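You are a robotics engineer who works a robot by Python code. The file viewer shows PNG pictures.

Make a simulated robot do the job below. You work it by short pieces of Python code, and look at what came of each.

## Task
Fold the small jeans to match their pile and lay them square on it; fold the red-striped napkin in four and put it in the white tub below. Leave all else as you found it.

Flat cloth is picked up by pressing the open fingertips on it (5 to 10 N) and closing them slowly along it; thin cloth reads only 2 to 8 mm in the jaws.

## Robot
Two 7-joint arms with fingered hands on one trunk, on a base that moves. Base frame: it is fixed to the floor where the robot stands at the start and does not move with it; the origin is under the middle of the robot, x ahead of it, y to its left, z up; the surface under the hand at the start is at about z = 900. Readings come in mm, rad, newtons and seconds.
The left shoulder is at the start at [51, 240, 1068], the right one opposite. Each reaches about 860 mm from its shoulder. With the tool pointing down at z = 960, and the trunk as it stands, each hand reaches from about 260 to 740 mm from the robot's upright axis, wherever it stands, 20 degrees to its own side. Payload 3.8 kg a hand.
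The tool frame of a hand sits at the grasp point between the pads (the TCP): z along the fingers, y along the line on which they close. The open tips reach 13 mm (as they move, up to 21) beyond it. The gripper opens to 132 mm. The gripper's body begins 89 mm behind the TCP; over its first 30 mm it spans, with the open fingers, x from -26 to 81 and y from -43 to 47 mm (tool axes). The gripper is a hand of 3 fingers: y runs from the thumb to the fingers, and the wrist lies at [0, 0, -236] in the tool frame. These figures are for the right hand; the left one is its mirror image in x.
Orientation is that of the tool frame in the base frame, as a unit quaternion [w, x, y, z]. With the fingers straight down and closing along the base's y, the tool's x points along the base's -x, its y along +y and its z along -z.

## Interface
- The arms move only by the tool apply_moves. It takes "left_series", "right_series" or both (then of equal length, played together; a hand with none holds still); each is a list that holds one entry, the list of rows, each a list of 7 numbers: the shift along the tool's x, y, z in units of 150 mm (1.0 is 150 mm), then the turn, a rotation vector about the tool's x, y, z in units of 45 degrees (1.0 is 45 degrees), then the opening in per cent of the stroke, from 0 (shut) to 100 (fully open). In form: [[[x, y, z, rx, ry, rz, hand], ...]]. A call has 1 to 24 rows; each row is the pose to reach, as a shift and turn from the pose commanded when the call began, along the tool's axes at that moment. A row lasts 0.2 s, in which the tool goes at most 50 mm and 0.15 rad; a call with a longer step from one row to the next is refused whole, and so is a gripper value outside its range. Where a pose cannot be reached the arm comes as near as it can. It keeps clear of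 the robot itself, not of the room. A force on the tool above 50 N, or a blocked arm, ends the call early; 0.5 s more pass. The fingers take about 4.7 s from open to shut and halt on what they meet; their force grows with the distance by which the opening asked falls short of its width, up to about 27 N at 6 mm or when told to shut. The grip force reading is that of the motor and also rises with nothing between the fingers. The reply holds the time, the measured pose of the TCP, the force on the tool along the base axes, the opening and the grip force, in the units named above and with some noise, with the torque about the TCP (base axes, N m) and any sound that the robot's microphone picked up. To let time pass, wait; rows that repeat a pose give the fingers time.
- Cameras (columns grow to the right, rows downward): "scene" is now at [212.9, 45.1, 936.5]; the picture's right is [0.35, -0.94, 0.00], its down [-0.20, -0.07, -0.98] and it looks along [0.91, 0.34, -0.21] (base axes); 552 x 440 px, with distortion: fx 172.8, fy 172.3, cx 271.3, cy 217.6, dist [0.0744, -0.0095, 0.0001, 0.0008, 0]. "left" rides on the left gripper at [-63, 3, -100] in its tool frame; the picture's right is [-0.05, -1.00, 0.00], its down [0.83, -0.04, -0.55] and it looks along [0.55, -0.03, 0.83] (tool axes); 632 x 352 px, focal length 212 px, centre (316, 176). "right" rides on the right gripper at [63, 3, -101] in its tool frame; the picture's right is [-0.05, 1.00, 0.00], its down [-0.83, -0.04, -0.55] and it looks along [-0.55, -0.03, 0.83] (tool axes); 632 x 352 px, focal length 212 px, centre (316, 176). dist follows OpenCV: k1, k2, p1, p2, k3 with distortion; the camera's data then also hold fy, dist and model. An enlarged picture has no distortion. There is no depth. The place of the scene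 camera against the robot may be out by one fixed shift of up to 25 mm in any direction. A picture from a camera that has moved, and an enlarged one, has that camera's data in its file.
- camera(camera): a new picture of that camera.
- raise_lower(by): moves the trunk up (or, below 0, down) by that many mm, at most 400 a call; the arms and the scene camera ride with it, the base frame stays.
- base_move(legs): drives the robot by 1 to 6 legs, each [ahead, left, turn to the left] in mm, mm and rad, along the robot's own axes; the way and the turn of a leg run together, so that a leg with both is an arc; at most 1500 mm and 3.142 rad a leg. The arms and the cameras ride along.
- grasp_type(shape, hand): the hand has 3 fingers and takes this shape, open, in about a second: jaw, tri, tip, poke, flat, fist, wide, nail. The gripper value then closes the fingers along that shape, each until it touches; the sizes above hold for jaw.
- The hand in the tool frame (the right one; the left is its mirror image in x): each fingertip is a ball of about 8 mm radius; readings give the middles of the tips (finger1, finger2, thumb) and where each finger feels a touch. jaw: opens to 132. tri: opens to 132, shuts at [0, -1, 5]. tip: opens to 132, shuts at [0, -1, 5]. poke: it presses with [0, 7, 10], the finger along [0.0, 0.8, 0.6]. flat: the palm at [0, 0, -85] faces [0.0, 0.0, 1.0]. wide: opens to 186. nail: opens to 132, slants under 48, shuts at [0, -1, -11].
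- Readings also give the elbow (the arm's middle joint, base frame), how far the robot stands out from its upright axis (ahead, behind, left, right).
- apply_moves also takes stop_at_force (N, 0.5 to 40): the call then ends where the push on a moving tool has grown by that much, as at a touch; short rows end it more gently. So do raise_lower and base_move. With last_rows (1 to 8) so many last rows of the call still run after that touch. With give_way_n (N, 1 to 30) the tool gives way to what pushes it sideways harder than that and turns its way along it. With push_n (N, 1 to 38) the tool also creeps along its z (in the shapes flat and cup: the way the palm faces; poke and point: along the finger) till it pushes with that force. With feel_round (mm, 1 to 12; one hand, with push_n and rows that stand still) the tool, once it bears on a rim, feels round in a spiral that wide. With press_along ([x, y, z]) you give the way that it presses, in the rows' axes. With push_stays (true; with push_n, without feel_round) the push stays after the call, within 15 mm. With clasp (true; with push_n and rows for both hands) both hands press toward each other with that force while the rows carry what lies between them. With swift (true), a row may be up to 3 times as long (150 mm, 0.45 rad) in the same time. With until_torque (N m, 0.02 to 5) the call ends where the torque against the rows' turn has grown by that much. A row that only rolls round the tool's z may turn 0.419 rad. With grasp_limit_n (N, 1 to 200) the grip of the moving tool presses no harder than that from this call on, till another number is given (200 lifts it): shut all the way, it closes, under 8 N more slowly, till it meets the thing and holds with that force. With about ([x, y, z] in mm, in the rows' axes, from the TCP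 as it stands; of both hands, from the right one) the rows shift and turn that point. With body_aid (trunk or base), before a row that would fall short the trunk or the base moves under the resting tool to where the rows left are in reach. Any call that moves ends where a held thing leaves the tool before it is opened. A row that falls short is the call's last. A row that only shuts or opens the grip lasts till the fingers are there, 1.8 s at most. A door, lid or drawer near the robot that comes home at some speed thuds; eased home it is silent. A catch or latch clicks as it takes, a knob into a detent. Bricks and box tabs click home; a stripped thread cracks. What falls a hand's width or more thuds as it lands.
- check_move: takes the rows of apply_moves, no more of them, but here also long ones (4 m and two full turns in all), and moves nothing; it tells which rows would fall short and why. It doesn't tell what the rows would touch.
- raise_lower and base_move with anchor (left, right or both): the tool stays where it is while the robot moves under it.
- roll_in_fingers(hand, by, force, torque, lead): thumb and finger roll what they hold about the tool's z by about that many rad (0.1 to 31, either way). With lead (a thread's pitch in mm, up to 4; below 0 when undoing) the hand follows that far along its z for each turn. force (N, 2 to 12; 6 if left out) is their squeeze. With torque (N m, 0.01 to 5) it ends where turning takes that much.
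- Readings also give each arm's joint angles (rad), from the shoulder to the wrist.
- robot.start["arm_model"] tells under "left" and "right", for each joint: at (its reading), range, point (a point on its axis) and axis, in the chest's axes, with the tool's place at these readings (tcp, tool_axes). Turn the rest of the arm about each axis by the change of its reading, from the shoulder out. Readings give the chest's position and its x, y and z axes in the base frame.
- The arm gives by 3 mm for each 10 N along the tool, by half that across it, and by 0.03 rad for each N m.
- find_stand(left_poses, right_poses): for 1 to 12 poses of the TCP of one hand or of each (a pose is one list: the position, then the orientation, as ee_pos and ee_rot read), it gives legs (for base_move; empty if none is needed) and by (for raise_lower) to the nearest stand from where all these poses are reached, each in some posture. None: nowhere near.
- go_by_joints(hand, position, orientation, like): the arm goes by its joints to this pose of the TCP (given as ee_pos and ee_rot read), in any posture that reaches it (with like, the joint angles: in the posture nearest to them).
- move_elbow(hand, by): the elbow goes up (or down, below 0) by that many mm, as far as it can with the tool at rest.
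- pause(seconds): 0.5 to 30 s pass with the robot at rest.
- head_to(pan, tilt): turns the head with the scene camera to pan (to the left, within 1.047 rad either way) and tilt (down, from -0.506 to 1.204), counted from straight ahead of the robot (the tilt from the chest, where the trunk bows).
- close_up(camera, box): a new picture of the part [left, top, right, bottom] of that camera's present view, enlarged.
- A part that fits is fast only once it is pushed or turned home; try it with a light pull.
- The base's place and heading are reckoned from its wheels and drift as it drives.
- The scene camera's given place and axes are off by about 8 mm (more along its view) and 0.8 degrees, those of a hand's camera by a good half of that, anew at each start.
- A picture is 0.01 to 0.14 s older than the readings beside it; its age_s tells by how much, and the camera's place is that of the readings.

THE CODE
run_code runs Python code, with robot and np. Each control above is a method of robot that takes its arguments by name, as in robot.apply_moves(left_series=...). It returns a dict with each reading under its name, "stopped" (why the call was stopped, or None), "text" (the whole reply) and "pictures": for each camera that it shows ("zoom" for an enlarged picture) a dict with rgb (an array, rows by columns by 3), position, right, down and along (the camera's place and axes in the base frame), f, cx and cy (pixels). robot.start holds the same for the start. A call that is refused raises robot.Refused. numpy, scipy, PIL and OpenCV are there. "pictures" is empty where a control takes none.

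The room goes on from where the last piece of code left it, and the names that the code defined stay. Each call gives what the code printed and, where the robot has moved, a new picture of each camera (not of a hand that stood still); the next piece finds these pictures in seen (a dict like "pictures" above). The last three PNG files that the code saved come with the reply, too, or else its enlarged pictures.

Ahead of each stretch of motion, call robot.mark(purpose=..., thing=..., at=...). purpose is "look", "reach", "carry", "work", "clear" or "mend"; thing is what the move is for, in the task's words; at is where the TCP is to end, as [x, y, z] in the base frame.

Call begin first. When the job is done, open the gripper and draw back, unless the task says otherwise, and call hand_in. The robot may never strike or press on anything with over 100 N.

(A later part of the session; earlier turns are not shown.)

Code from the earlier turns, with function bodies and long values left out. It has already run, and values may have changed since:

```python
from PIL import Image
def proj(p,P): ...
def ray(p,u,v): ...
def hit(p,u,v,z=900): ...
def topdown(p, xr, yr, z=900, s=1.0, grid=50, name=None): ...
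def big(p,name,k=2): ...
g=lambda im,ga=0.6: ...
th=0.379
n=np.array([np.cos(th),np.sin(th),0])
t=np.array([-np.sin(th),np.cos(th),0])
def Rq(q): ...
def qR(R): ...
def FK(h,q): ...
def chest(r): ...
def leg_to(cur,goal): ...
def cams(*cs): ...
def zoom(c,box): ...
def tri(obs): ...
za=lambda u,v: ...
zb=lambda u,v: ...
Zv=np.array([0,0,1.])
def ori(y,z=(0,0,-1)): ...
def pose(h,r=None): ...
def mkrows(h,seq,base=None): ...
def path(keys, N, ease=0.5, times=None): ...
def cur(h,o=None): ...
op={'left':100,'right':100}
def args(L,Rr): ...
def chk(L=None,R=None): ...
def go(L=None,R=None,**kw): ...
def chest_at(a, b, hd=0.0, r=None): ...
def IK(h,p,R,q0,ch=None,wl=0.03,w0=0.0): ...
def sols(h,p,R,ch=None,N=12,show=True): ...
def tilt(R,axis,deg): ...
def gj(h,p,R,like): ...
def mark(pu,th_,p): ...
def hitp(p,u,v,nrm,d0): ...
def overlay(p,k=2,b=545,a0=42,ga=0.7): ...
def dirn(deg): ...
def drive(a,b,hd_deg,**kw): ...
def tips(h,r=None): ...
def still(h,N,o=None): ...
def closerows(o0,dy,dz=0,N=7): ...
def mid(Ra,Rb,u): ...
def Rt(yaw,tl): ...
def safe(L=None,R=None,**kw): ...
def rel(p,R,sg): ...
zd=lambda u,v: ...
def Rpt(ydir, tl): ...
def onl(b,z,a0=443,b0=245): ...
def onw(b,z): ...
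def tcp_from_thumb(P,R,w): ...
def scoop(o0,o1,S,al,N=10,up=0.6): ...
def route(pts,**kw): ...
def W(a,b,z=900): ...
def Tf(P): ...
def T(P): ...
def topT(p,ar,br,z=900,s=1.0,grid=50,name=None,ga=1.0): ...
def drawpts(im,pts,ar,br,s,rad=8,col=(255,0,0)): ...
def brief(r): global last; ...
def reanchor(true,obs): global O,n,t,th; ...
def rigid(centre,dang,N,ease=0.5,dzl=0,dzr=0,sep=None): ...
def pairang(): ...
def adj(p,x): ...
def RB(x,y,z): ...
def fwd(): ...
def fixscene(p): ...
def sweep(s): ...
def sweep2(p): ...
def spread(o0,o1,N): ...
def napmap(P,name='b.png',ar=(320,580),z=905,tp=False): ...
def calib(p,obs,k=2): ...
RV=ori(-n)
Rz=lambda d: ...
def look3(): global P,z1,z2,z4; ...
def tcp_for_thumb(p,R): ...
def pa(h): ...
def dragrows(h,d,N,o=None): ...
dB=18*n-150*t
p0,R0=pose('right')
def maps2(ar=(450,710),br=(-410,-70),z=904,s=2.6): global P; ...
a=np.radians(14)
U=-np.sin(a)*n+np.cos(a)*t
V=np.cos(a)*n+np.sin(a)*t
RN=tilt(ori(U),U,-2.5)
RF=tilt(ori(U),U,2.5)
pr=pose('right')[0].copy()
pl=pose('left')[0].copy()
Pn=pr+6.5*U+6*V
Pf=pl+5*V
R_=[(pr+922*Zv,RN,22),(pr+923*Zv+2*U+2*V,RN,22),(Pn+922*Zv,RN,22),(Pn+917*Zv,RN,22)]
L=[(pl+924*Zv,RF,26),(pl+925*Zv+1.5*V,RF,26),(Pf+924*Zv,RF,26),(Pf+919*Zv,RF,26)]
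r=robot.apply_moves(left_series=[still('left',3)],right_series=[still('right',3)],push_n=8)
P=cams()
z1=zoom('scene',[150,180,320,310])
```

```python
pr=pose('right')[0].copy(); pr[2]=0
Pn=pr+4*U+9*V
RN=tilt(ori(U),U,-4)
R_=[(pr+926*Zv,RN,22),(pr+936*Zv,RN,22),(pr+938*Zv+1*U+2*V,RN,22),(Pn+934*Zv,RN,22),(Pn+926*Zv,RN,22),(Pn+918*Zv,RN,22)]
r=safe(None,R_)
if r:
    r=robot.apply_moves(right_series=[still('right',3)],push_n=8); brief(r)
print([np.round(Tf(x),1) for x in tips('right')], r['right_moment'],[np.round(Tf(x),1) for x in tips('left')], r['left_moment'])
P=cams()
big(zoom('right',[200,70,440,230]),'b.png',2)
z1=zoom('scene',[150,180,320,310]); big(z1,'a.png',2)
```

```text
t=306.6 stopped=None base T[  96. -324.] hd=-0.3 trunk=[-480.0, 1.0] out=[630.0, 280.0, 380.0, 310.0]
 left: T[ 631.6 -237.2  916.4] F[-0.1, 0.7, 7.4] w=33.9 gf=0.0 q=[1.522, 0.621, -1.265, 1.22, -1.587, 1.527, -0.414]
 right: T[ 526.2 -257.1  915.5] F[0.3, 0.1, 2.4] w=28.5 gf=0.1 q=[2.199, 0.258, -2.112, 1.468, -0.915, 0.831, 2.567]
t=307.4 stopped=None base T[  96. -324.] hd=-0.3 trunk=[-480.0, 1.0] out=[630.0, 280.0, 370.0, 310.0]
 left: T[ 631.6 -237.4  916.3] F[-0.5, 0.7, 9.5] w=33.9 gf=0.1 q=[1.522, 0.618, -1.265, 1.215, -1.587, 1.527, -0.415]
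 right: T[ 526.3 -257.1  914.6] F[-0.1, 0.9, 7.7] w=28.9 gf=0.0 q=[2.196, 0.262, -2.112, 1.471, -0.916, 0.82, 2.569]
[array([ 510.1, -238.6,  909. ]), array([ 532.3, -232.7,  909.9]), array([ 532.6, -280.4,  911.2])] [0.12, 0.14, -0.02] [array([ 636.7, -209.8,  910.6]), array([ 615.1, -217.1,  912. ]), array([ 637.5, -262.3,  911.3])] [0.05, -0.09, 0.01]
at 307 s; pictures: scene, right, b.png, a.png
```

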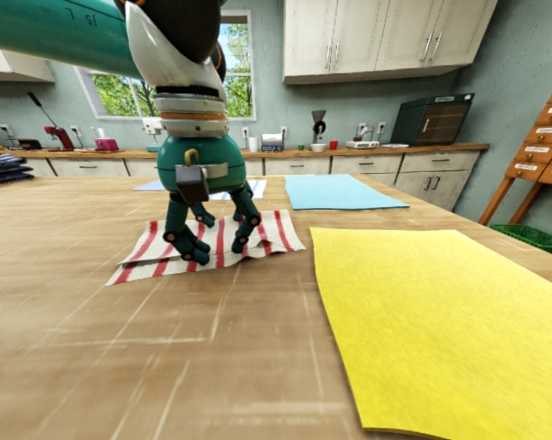

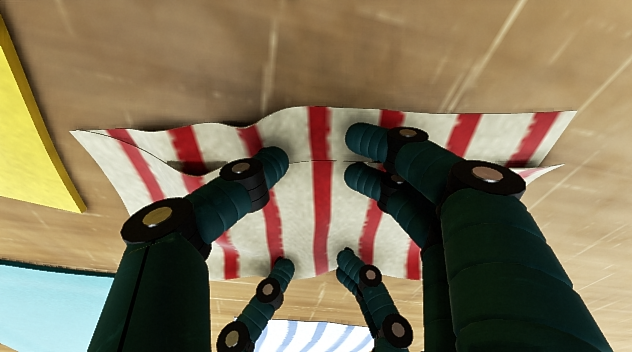

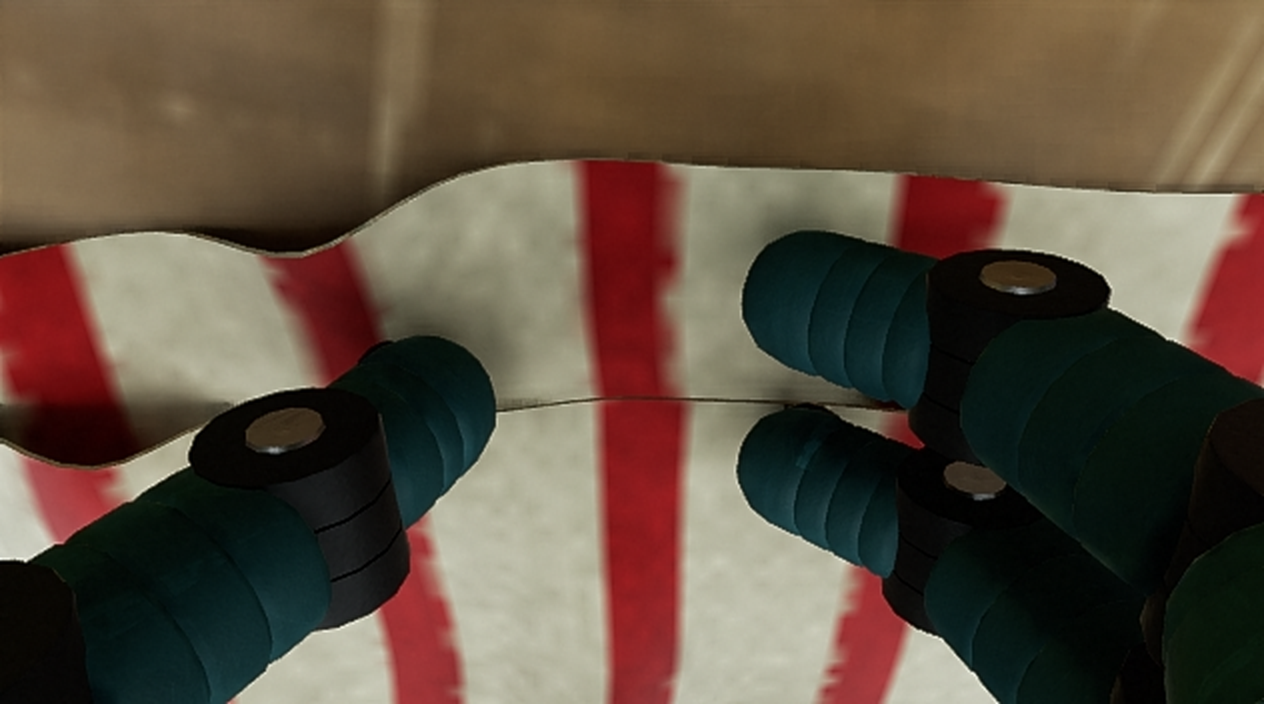

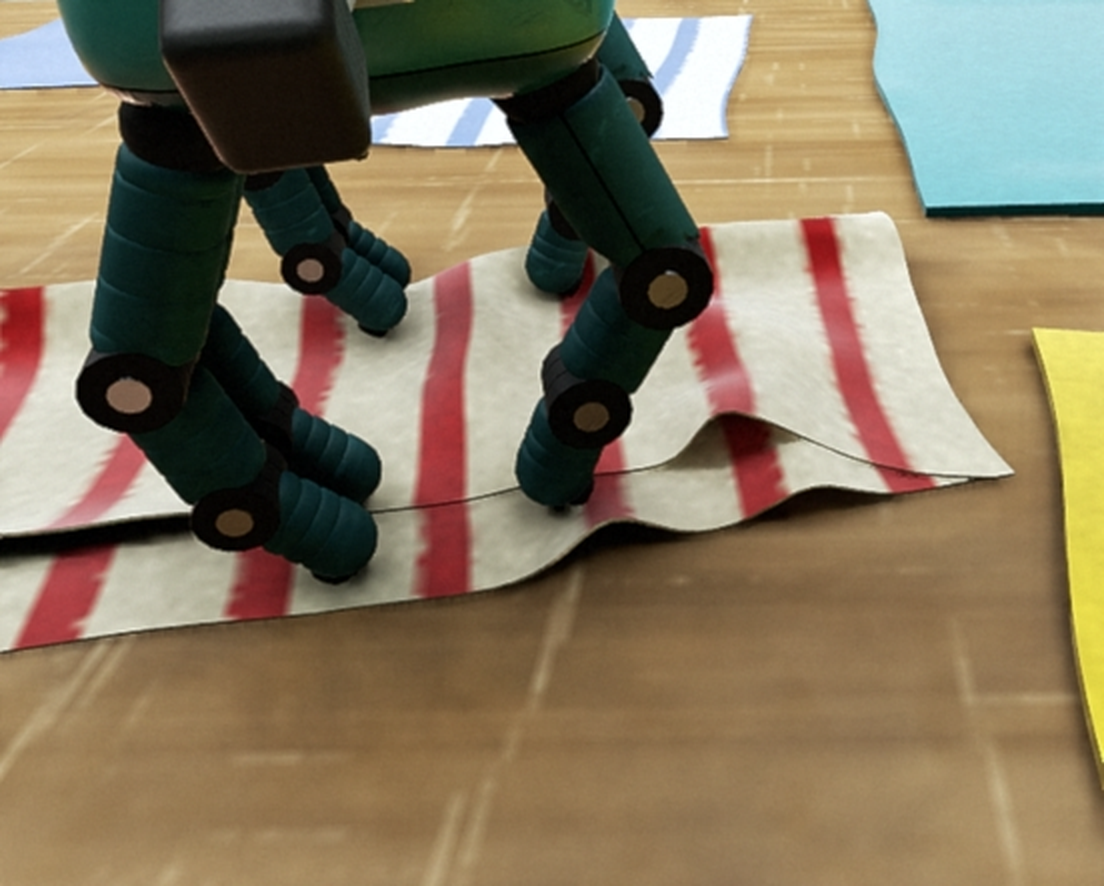

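```python
rx=np.radians(1.8)/np.radians(45)
# sign: want the thumb (at -y) to go deeper (+z): rotation about -x
rows=[[0,0,0,-rx,0,0,22]]*3
r=robot.apply_moves(right_series=[rows],push_n=9); brief(r)
def cop(h):
    M=np.array(last[h+'_moment']); F=last[h+'_ft_force'][2]; v=np.array([-M[1],M[0],0])/F*1000; return round(v@V,1),round(v@U,1)
print(cop('right'),cop('left'),[np.round(Tf(x),1) for x in tips('right')])
if abs(cop('right')[1])<14:
    mark('work','red-striped napkin',Pn+913*Zv)
    r=robot.apply_moves(left_series=[closerows(26,0,2.0,N=9)],right_series=[closerows(22,0,2.0,N=9)],push_n=8); op['left']=op['right']=0; brief(r)
    print(r['left_fingertips'],r['right_fingertips'])
P=cams()
big(zoom('right',[140,50,500,250]),'b.png',2); big(zoom('left',[140,50,500,250]),'c.png',2)
z1=zoom('scene',[110,170,330,320]); big(z1,'a.png',2)
```

```text
t=308.2 stopped=None base T[  96. -324.] hd=-0.3 trunk=[-480.0, 1.0] out=[630.0, 280.0, 370.0, 310.0]
 left: T[ 631.7 -237.7  916.3] F[-0.3, 0.6, 10.2] w=33.9 gf=0.0 q=[1.522, 0.618, -1.265, 1.215, -1.587, 1.527, -0.415]
 right: T[ 526.5 -257.8  914.5] F[-0.1, -0.5, 9.0] w=30.0 gf=0.0 q=[2.189, 0.281, -2.108, 1.487, -0.922, 0.801, 2.559]
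(np.float64(-3.3), np.float64(1.2)) (np.float64(9.3), np.float64(-2.5)) [array([ 509.8, -238. ,  908.9]), array([ 532.4, -233.2,  910.3]), array([ 532.1, -279.4,  910.1])]
t=313.4 stopped=None base T[  96. -324.] hd=-0.3 trunk=[-480.0, 1.0] out=[630.0, 280.0, 370.0, 310.0]
 left: T[ 631.3 -237.5  912.7] F[-1.0, 0.8, 8.1] w=5.1 gf=26.7 q=[1.517, 0.616, -1.269, 1.213, -1.59, 1.524, -0.415]
 right: T[ 527.  -257.1  911.7] F[-0.1, 0.2, 8.5] w=6.2 gf=27.1 q=[2.185, 0.278, -2.114, 1.485, -0.925, 0.791, 2.56]
[[-11.8, 5.7, 3.1], [11.6, 5.8, 2.5], [-0.2, -5.1, 0.8]] [[12.6, 6.5, 1.7], [-12.5, 5.7, 3.1], [-0.3, -6.7, 1.2]]
at 313 s; pictures: scene, right, left, b.png, c.png, a.png
```

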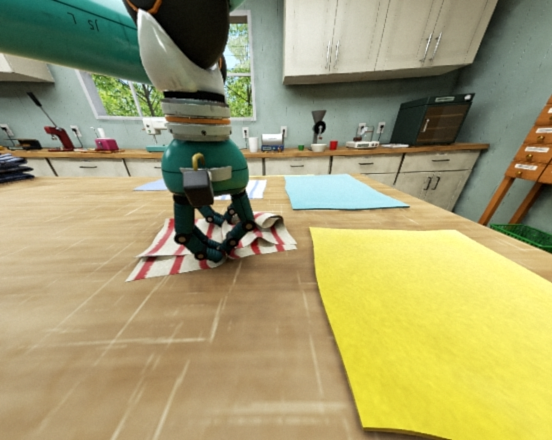

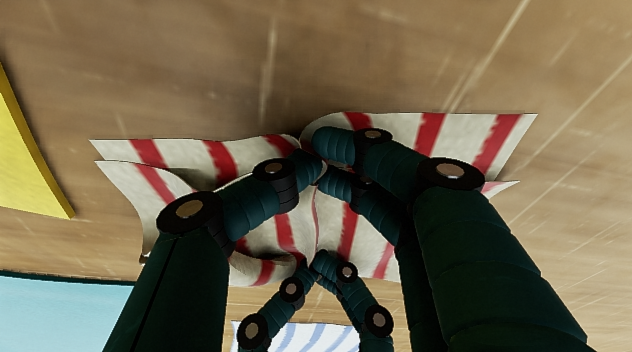

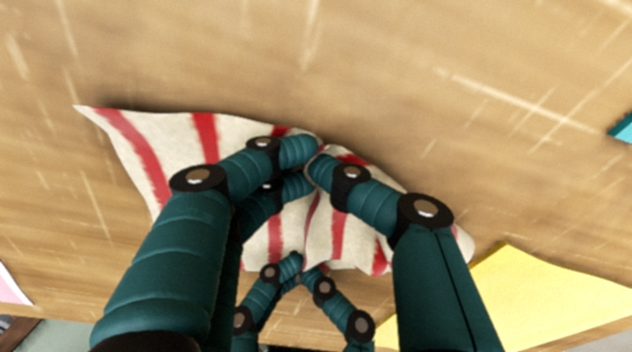

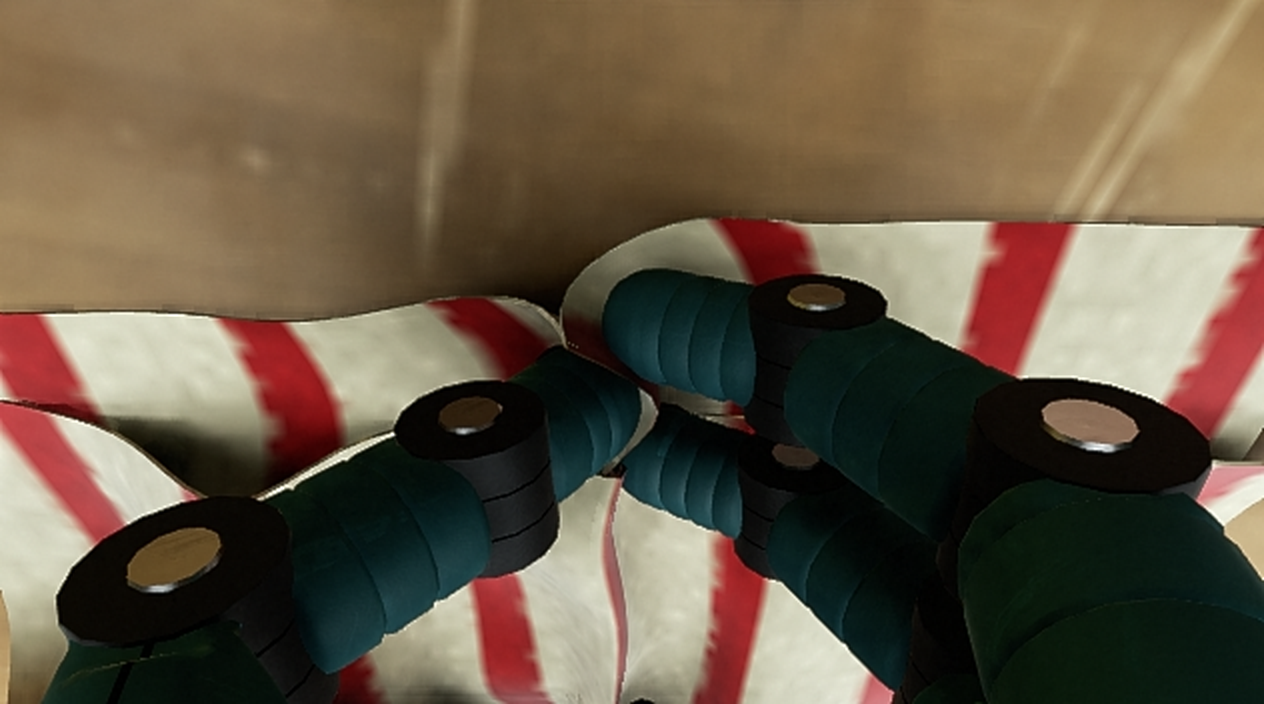

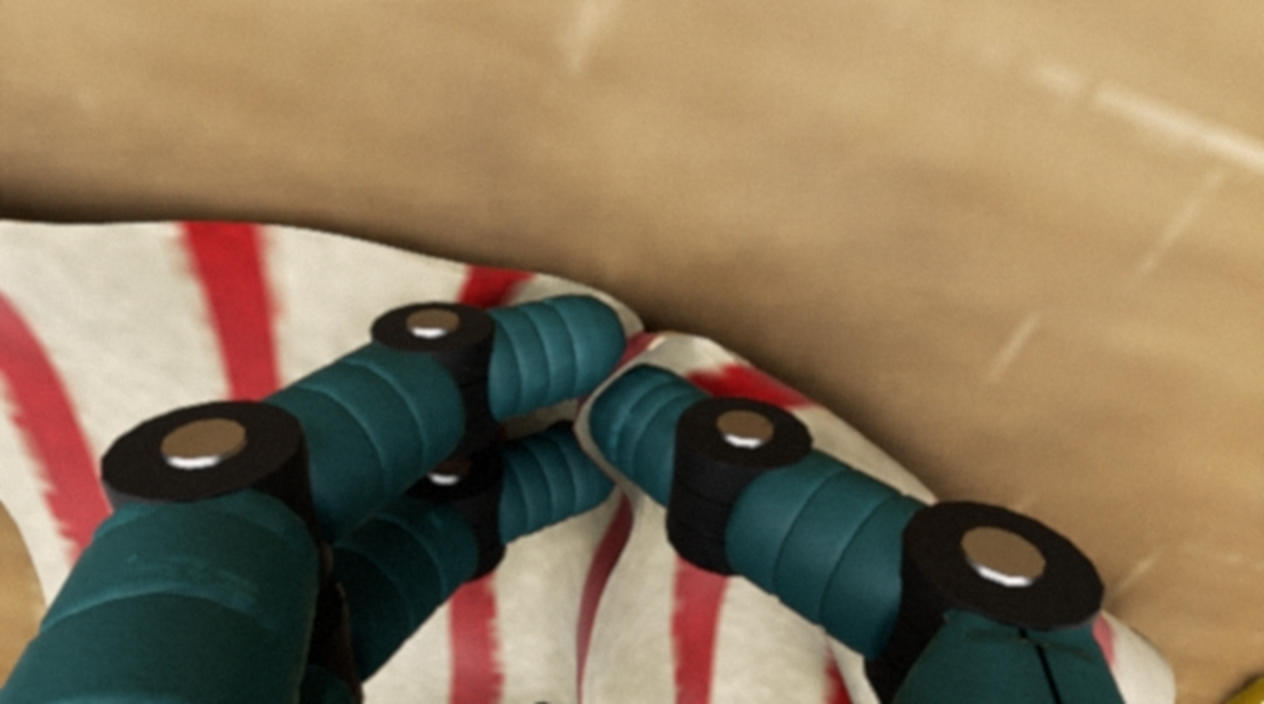

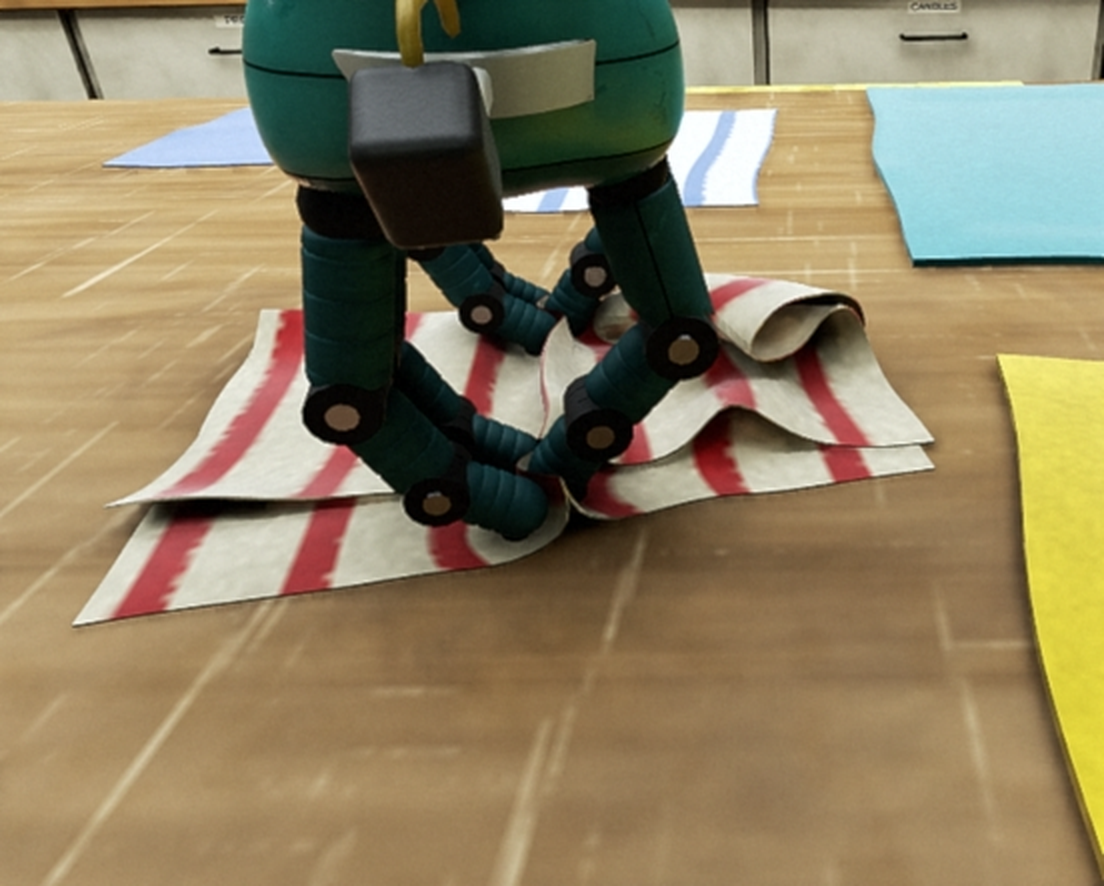

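```python
pl,Rl=pose('left'); pr,Rr=pose('right')
L=path([cur('left'),(pl+35*Zv+1*V,Rl,0),(pl+88*Zv+2*V,Rl,0)],9,ease=0.4,times=[0,4.5,9])
R_=path([cur('right'),(pr+35*Zv-1*V,Rr,0),(pr+89*Zv-2*V,Rr,0)],9,ease=0.4,times=[0,4.5,9])
mark('work','red-striped napkin',pr+89*Zv)
r=safe(L,R_)
P=cams()
big(zoom('right',[100,0,540,260]),'b.png',2); big(zoom('left',[100,0,540,260]),'c.png',2)
z1=zoom('scene',[110,140,330,320]); big(z1,'a.png',2)
```

```text
t=316.4 stopped=None base T[  96. -324.] hd=-0.3 trunk=[-480.0, 1.0] out=[630.0, 280.0, 380.0, 300.0]
 left: T[ 633.2 -235.7  995. ] F[-1.2, -0.5, -0.1] w=4.7 gf=27.5 q=[1.635, 0.656, -1.215, 1.213, -1.508, 1.653, -0.417]
 right: T[ 526.1 -257.8  996.4] F[0.9, 0.4, -0.6] w=5.5 gf=27.2 q=[2.304, 0.379, -2.03, 1.504, -0.841, 0.944, 2.506]
at 316 s; pictures: scene, right, left, b.png, c.png, a.png
```

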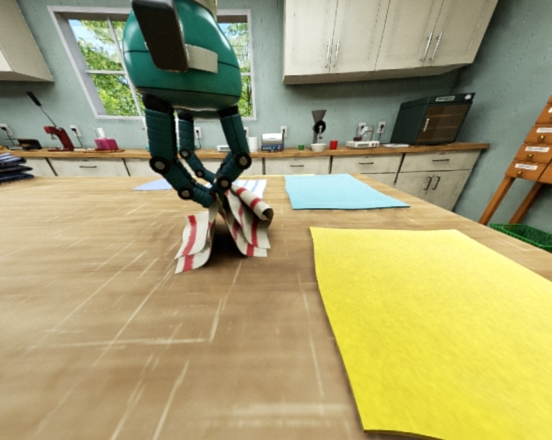

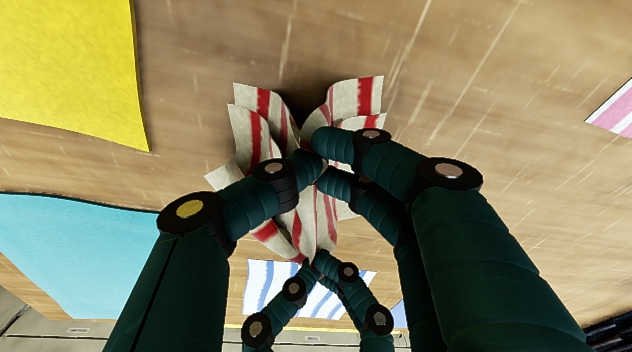

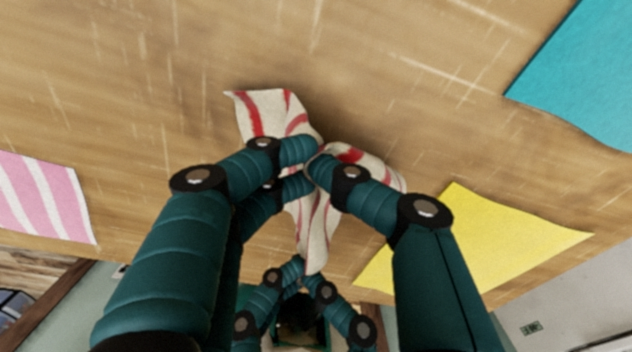

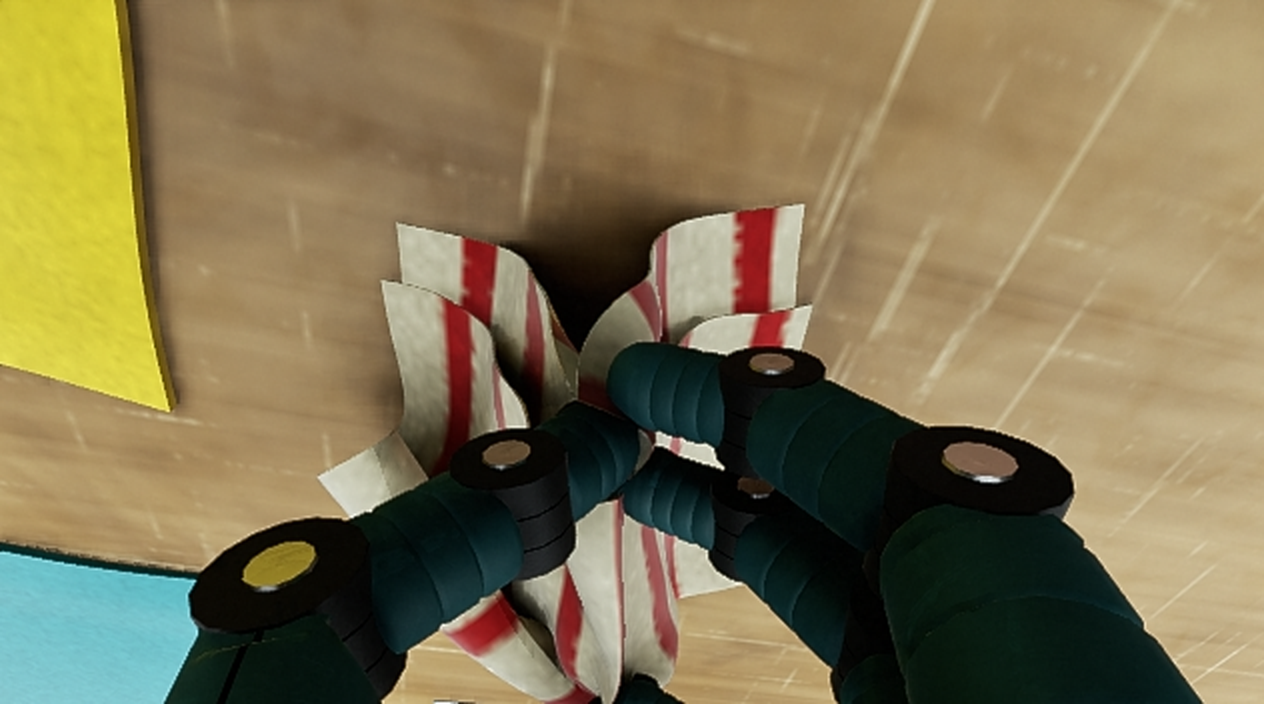

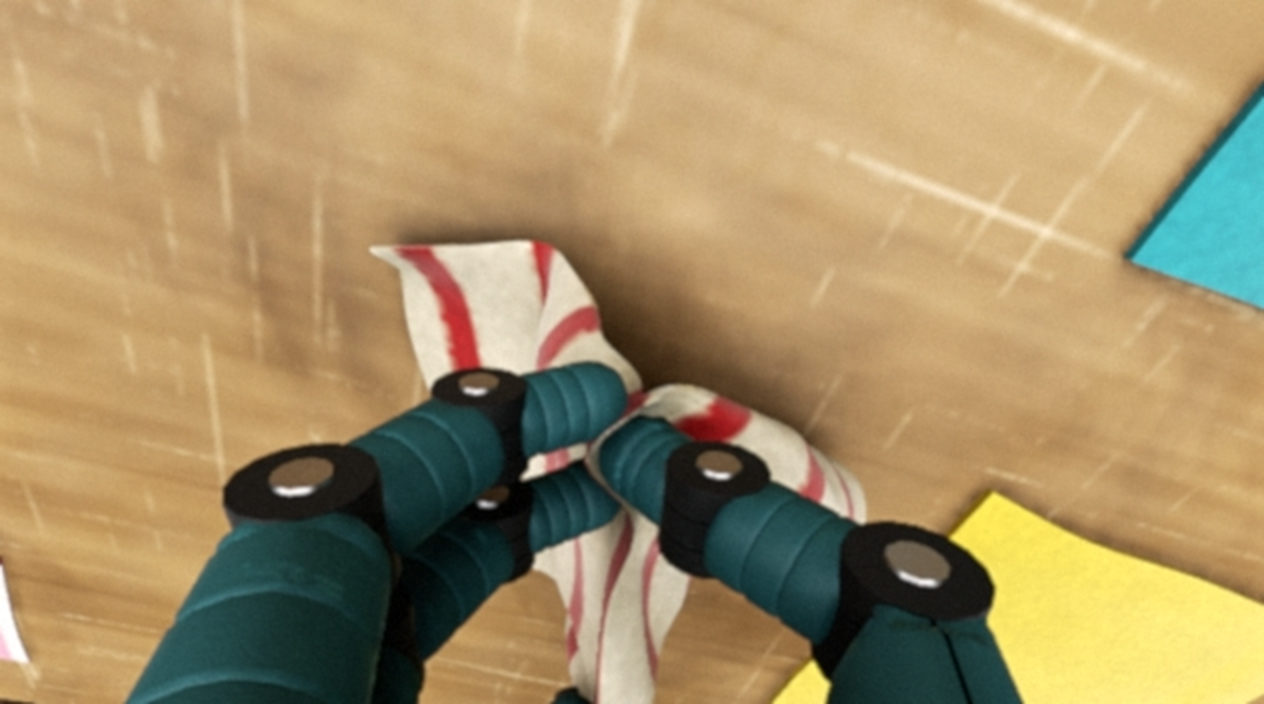

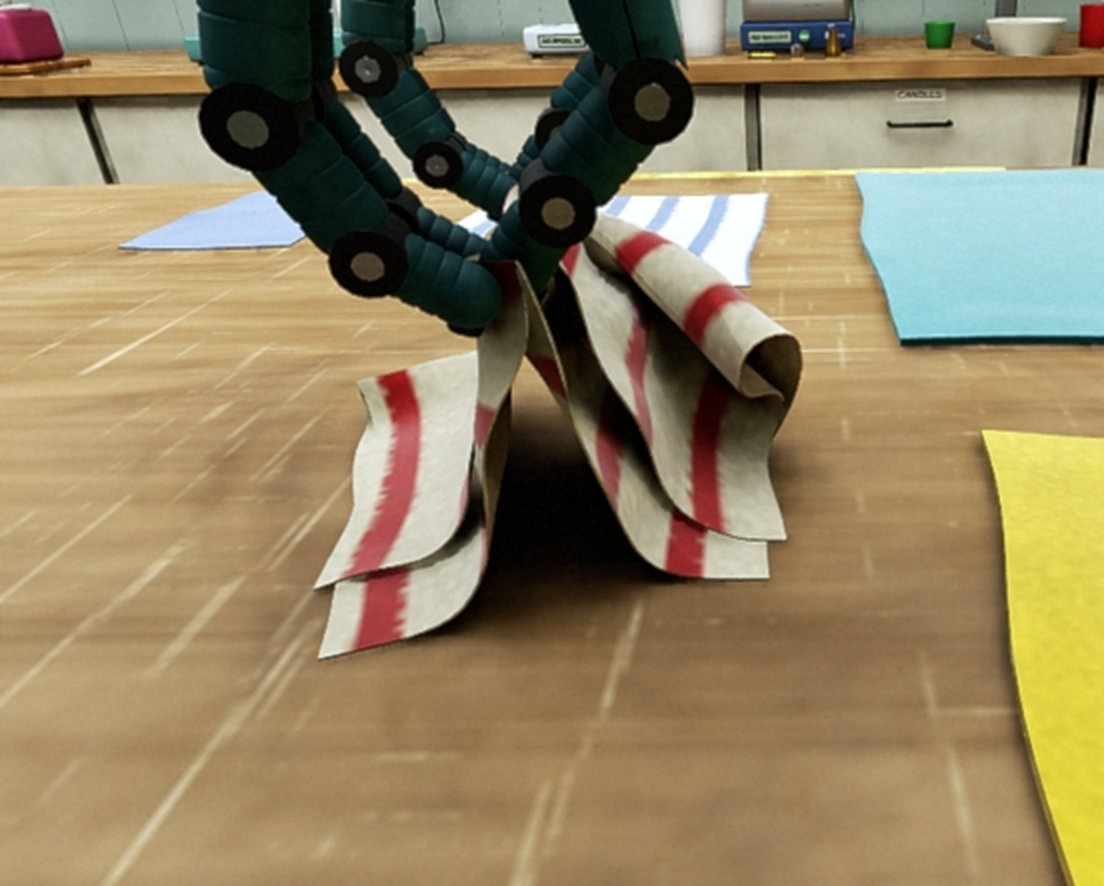

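```python
pl,Rl=pose('left'); pr,Rr=pose('right')
L=path([cur('left'),(pl+70*Zv-1.5*V,Rl,0)],5,ease=0.6)
R_=path([cur('right'),(pr+69*Zv+1.5*V,Rr,0)],5,ease=0.6)
r=safe(L,R_)
P=cams()
big(zoom('right',[140,0,500,280]),'b.png',2); big(zoom('left',[140,0,500,280]),'c.png',2)
z1=zoom('scene',[110,90,330,300]); big(z1,'a.png',2)
```

```text
t=317.8 stopped=None base T[  96. -324.] hd=-0.3 trunk=[-480.0, 1.0] out=[630.0, 280.0, 370.0, 300.0]
 left: T[ 631.4 -236.2 1065.5] F[-0.4, -0.2, -0.3] w=4.7 gf=27.1 q=[1.742, 0.67, -1.175, 1.168, -1.447, 1.763, -0.428]
 right: T[ 526.9 -257.8 1065.3] F[0.2, -0.2, -0.6] w=5.5 gf=27.1 q=[2.381, 0.44, -1.967, 1.457, -0.775, 1.091, 2.456]
at 319 s; pictures: scene, right, left, b.png, c.png, a.png
```

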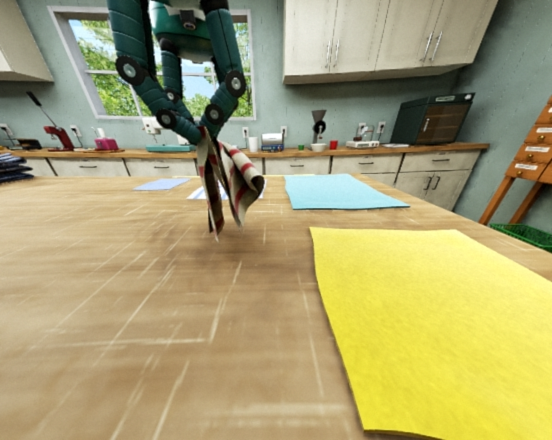

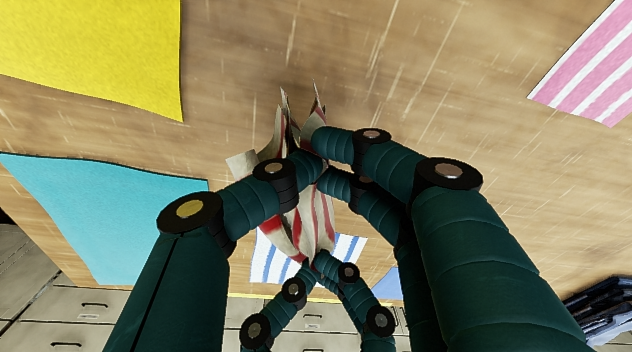

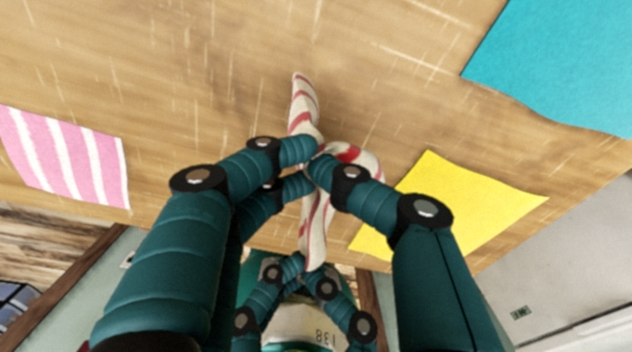

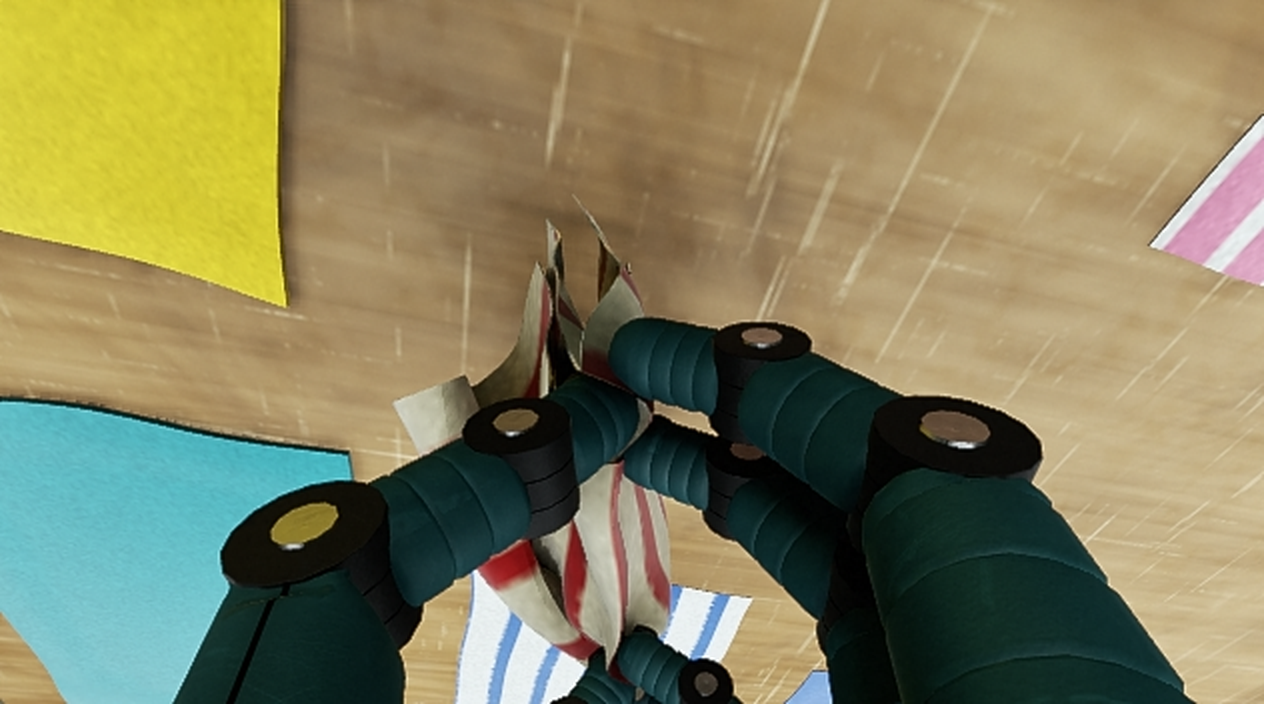

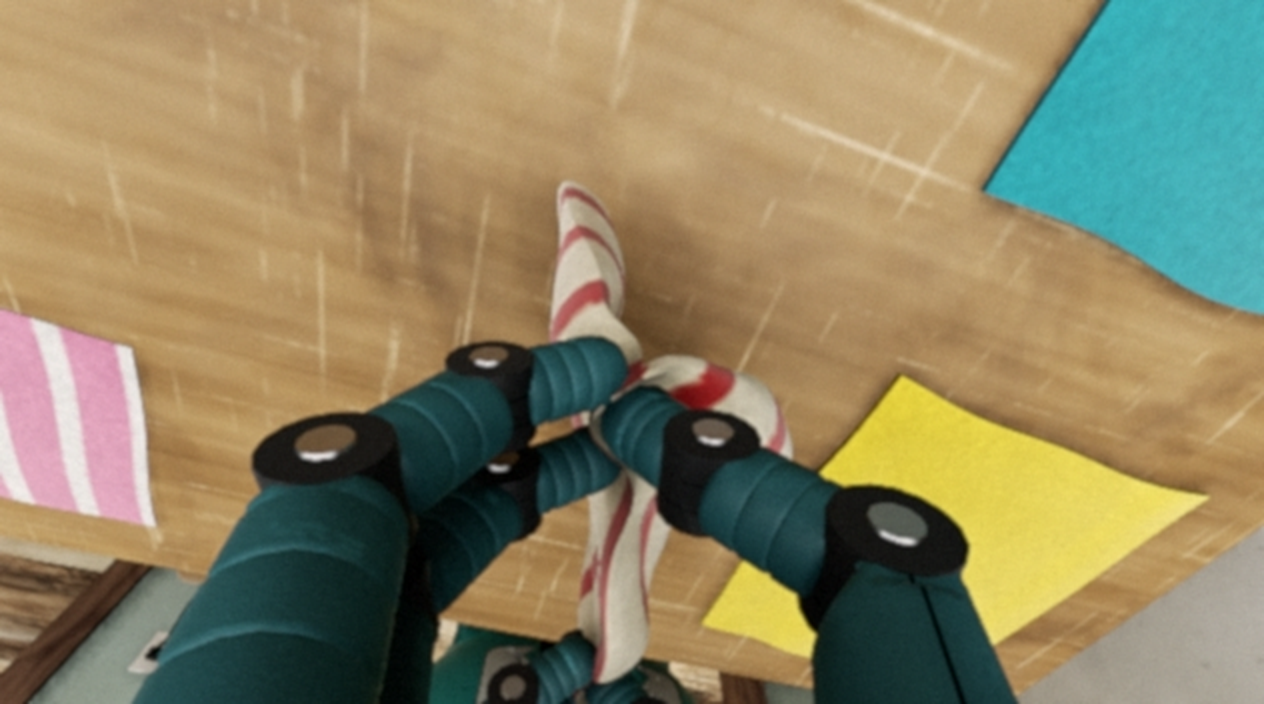

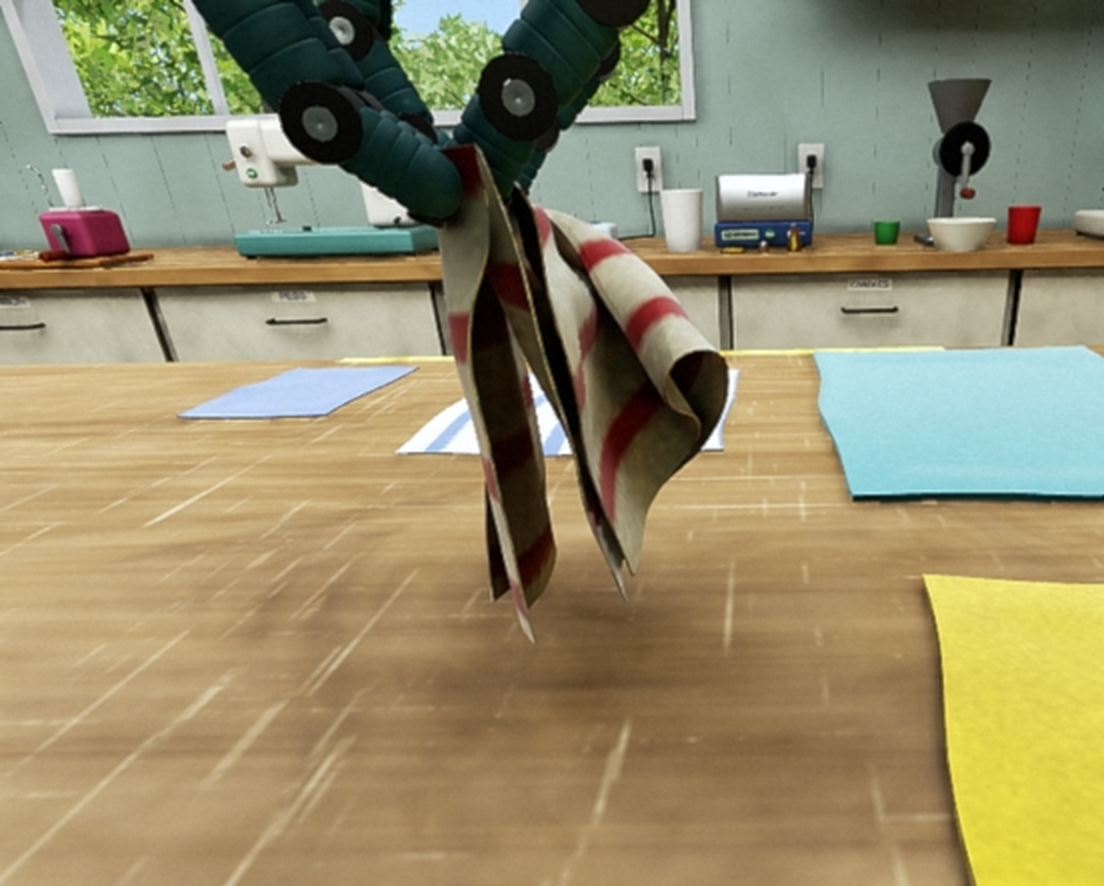

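```python
P=cams()
big(zoom('right',[240,195,360,290]),'b.png',2); big(zoom('left',[280,125,400,215]),'c.png',2)
z1=zoom('scene',[190,120,280,240]); Image.fromarray(g(z1['rgb'],0.7)).resize((1104,886),Image.LANCZOS).save('a.png')
print(last['time'], Tf(pose('left')[0]),Tf(pose('right')[0]))
```

```text
317.8 [ 631.41396123 -236.21223314 1065.5       ] [ 526.94821681 -257.83625319 1065.3       ]
at 320 s; pictures: b.png, c.png, a.png
```

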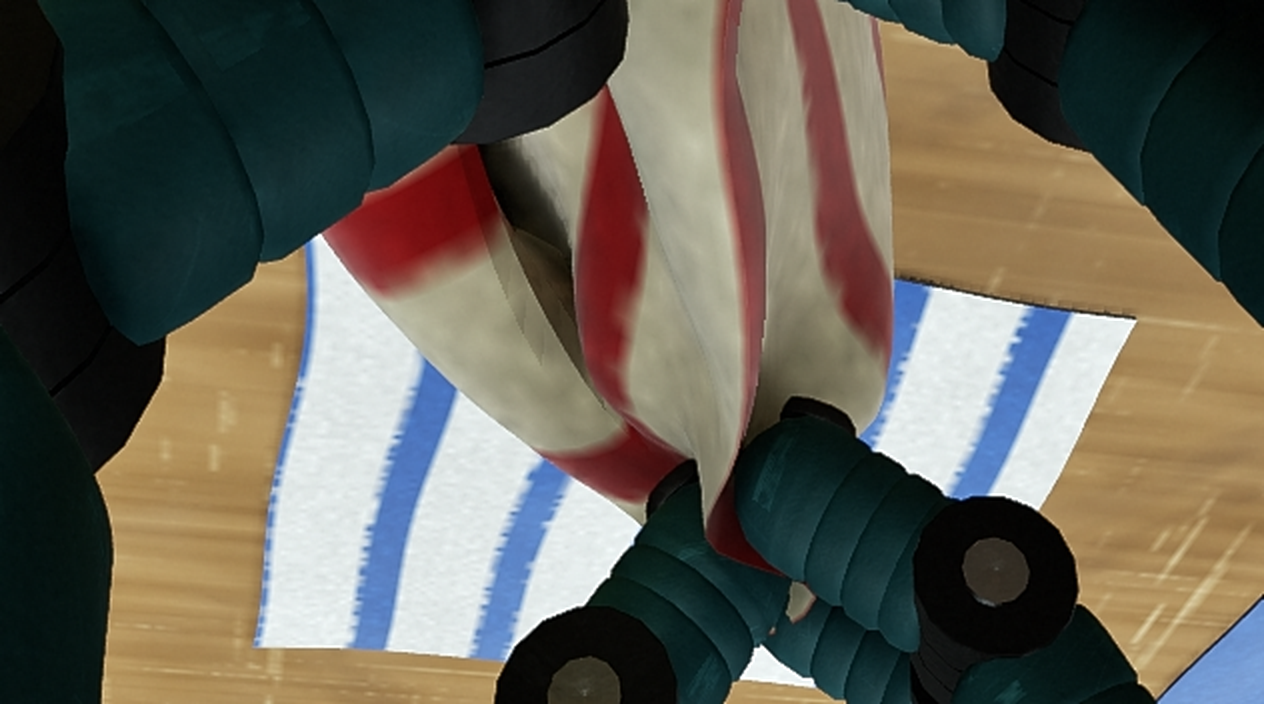

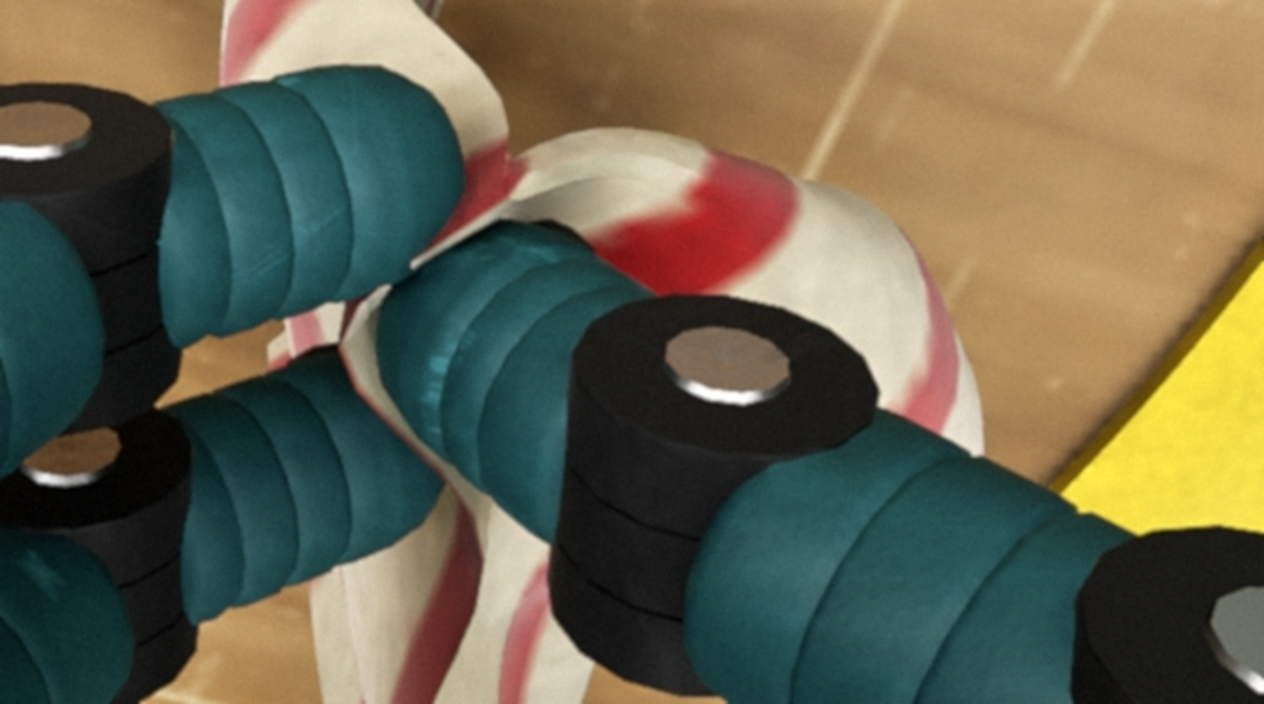

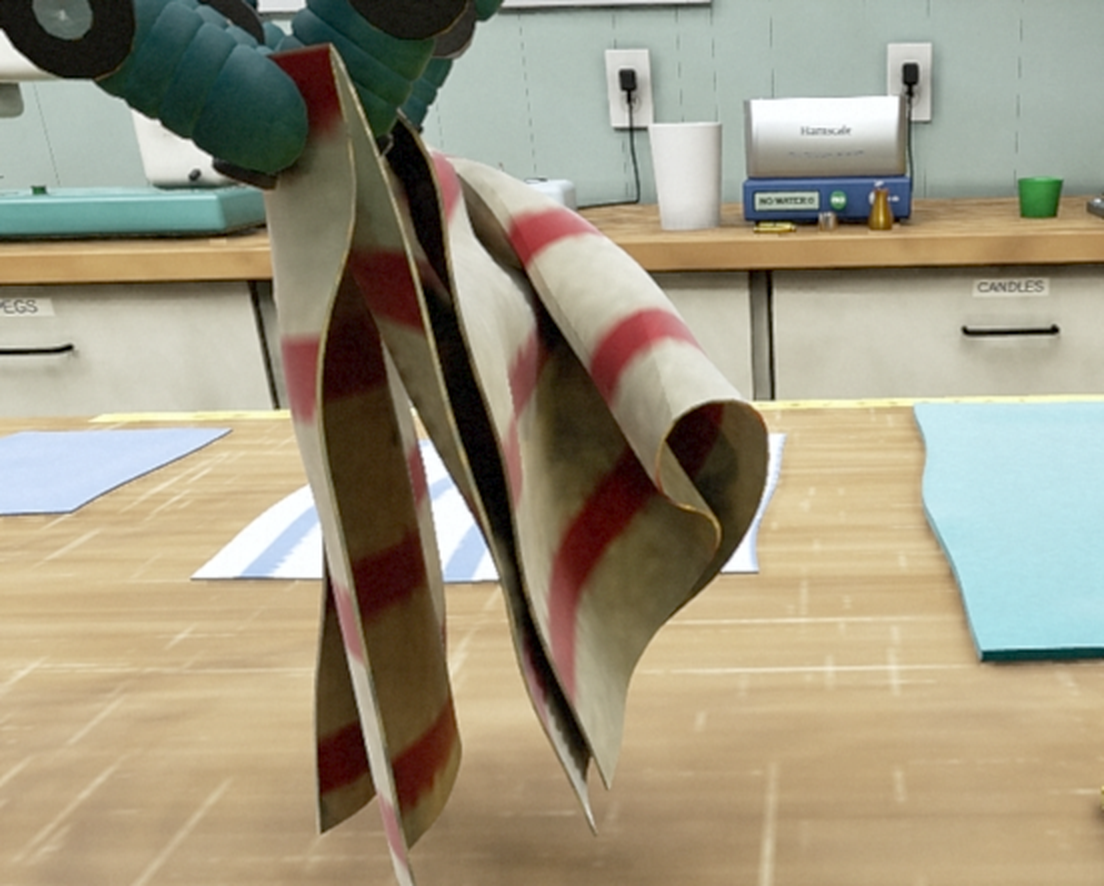

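```python
big(P['right'],'b.png',2); big(P['scene'],'a.png',2)
for nm,s,rr in [('left half low corner',(217,241),(314.5,79)),('right half low corner',(239.5,231.5),(281,87)),('roll end',(258,178),(226,160))]:
    X,e=tri([(P['scene'],*s),(P['right'],*rr)]); print(nm,np.round(Tf(X)),e)
pl,Rl=pose('left'); pr,Rr=pose('right')
d=pl-pr; ang=np.degrees(np.arctan2(d@t,d@n)); print(ang,np.linalg.norm(d))
L,R_=rigid(W(480,-185,1062),90-ang,13)
chk(L,R_)
print(np.round(Tf(L[-1][0])),np.round(Tf(R_[-1][0])),np.round(L[-1][1].T@np.c_[n,t,Zv],2),np.round(R_[-1][1].T@np.c_[n,t,Zv],2))
```

```text
left half low corner [ 511. -260.  936.] [0.3, 0.3]
right half low corner [ 522. -289.  943.] [1.9, 1.9]
roll end [ 570. -318. 1006.] [8.4, 8.4]
11.694848297022368 106.680504310769
every row is in reach
left fingertips at the last pose, as now bent (base frame): [[456.0, 92.0, 1059.0], [467.0, 71.0, 1060.0], [471.0, 87.0, 1061.0]]
right fingertips at the last pose, as now bent (base frame): [[512.0, -24.0, 1059.0], [501.0, -2.0, 1060.0], [517.0, -8.0, 1061.0]]
[ 480. -132. 1062.] [ 480. -238. 1062.] [[ 0.04 -1.    0.05]
 [-1.   -0.04 -0.  ]
 [ 0.   -0.05 -1.  ]] [[ 0.05 -1.   -0.07]
 [-1.   -0.05  0.02]
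 [-0.02  0.07 -1.  ]]
at 320 s; pictures: scene, b.png, a.png
```

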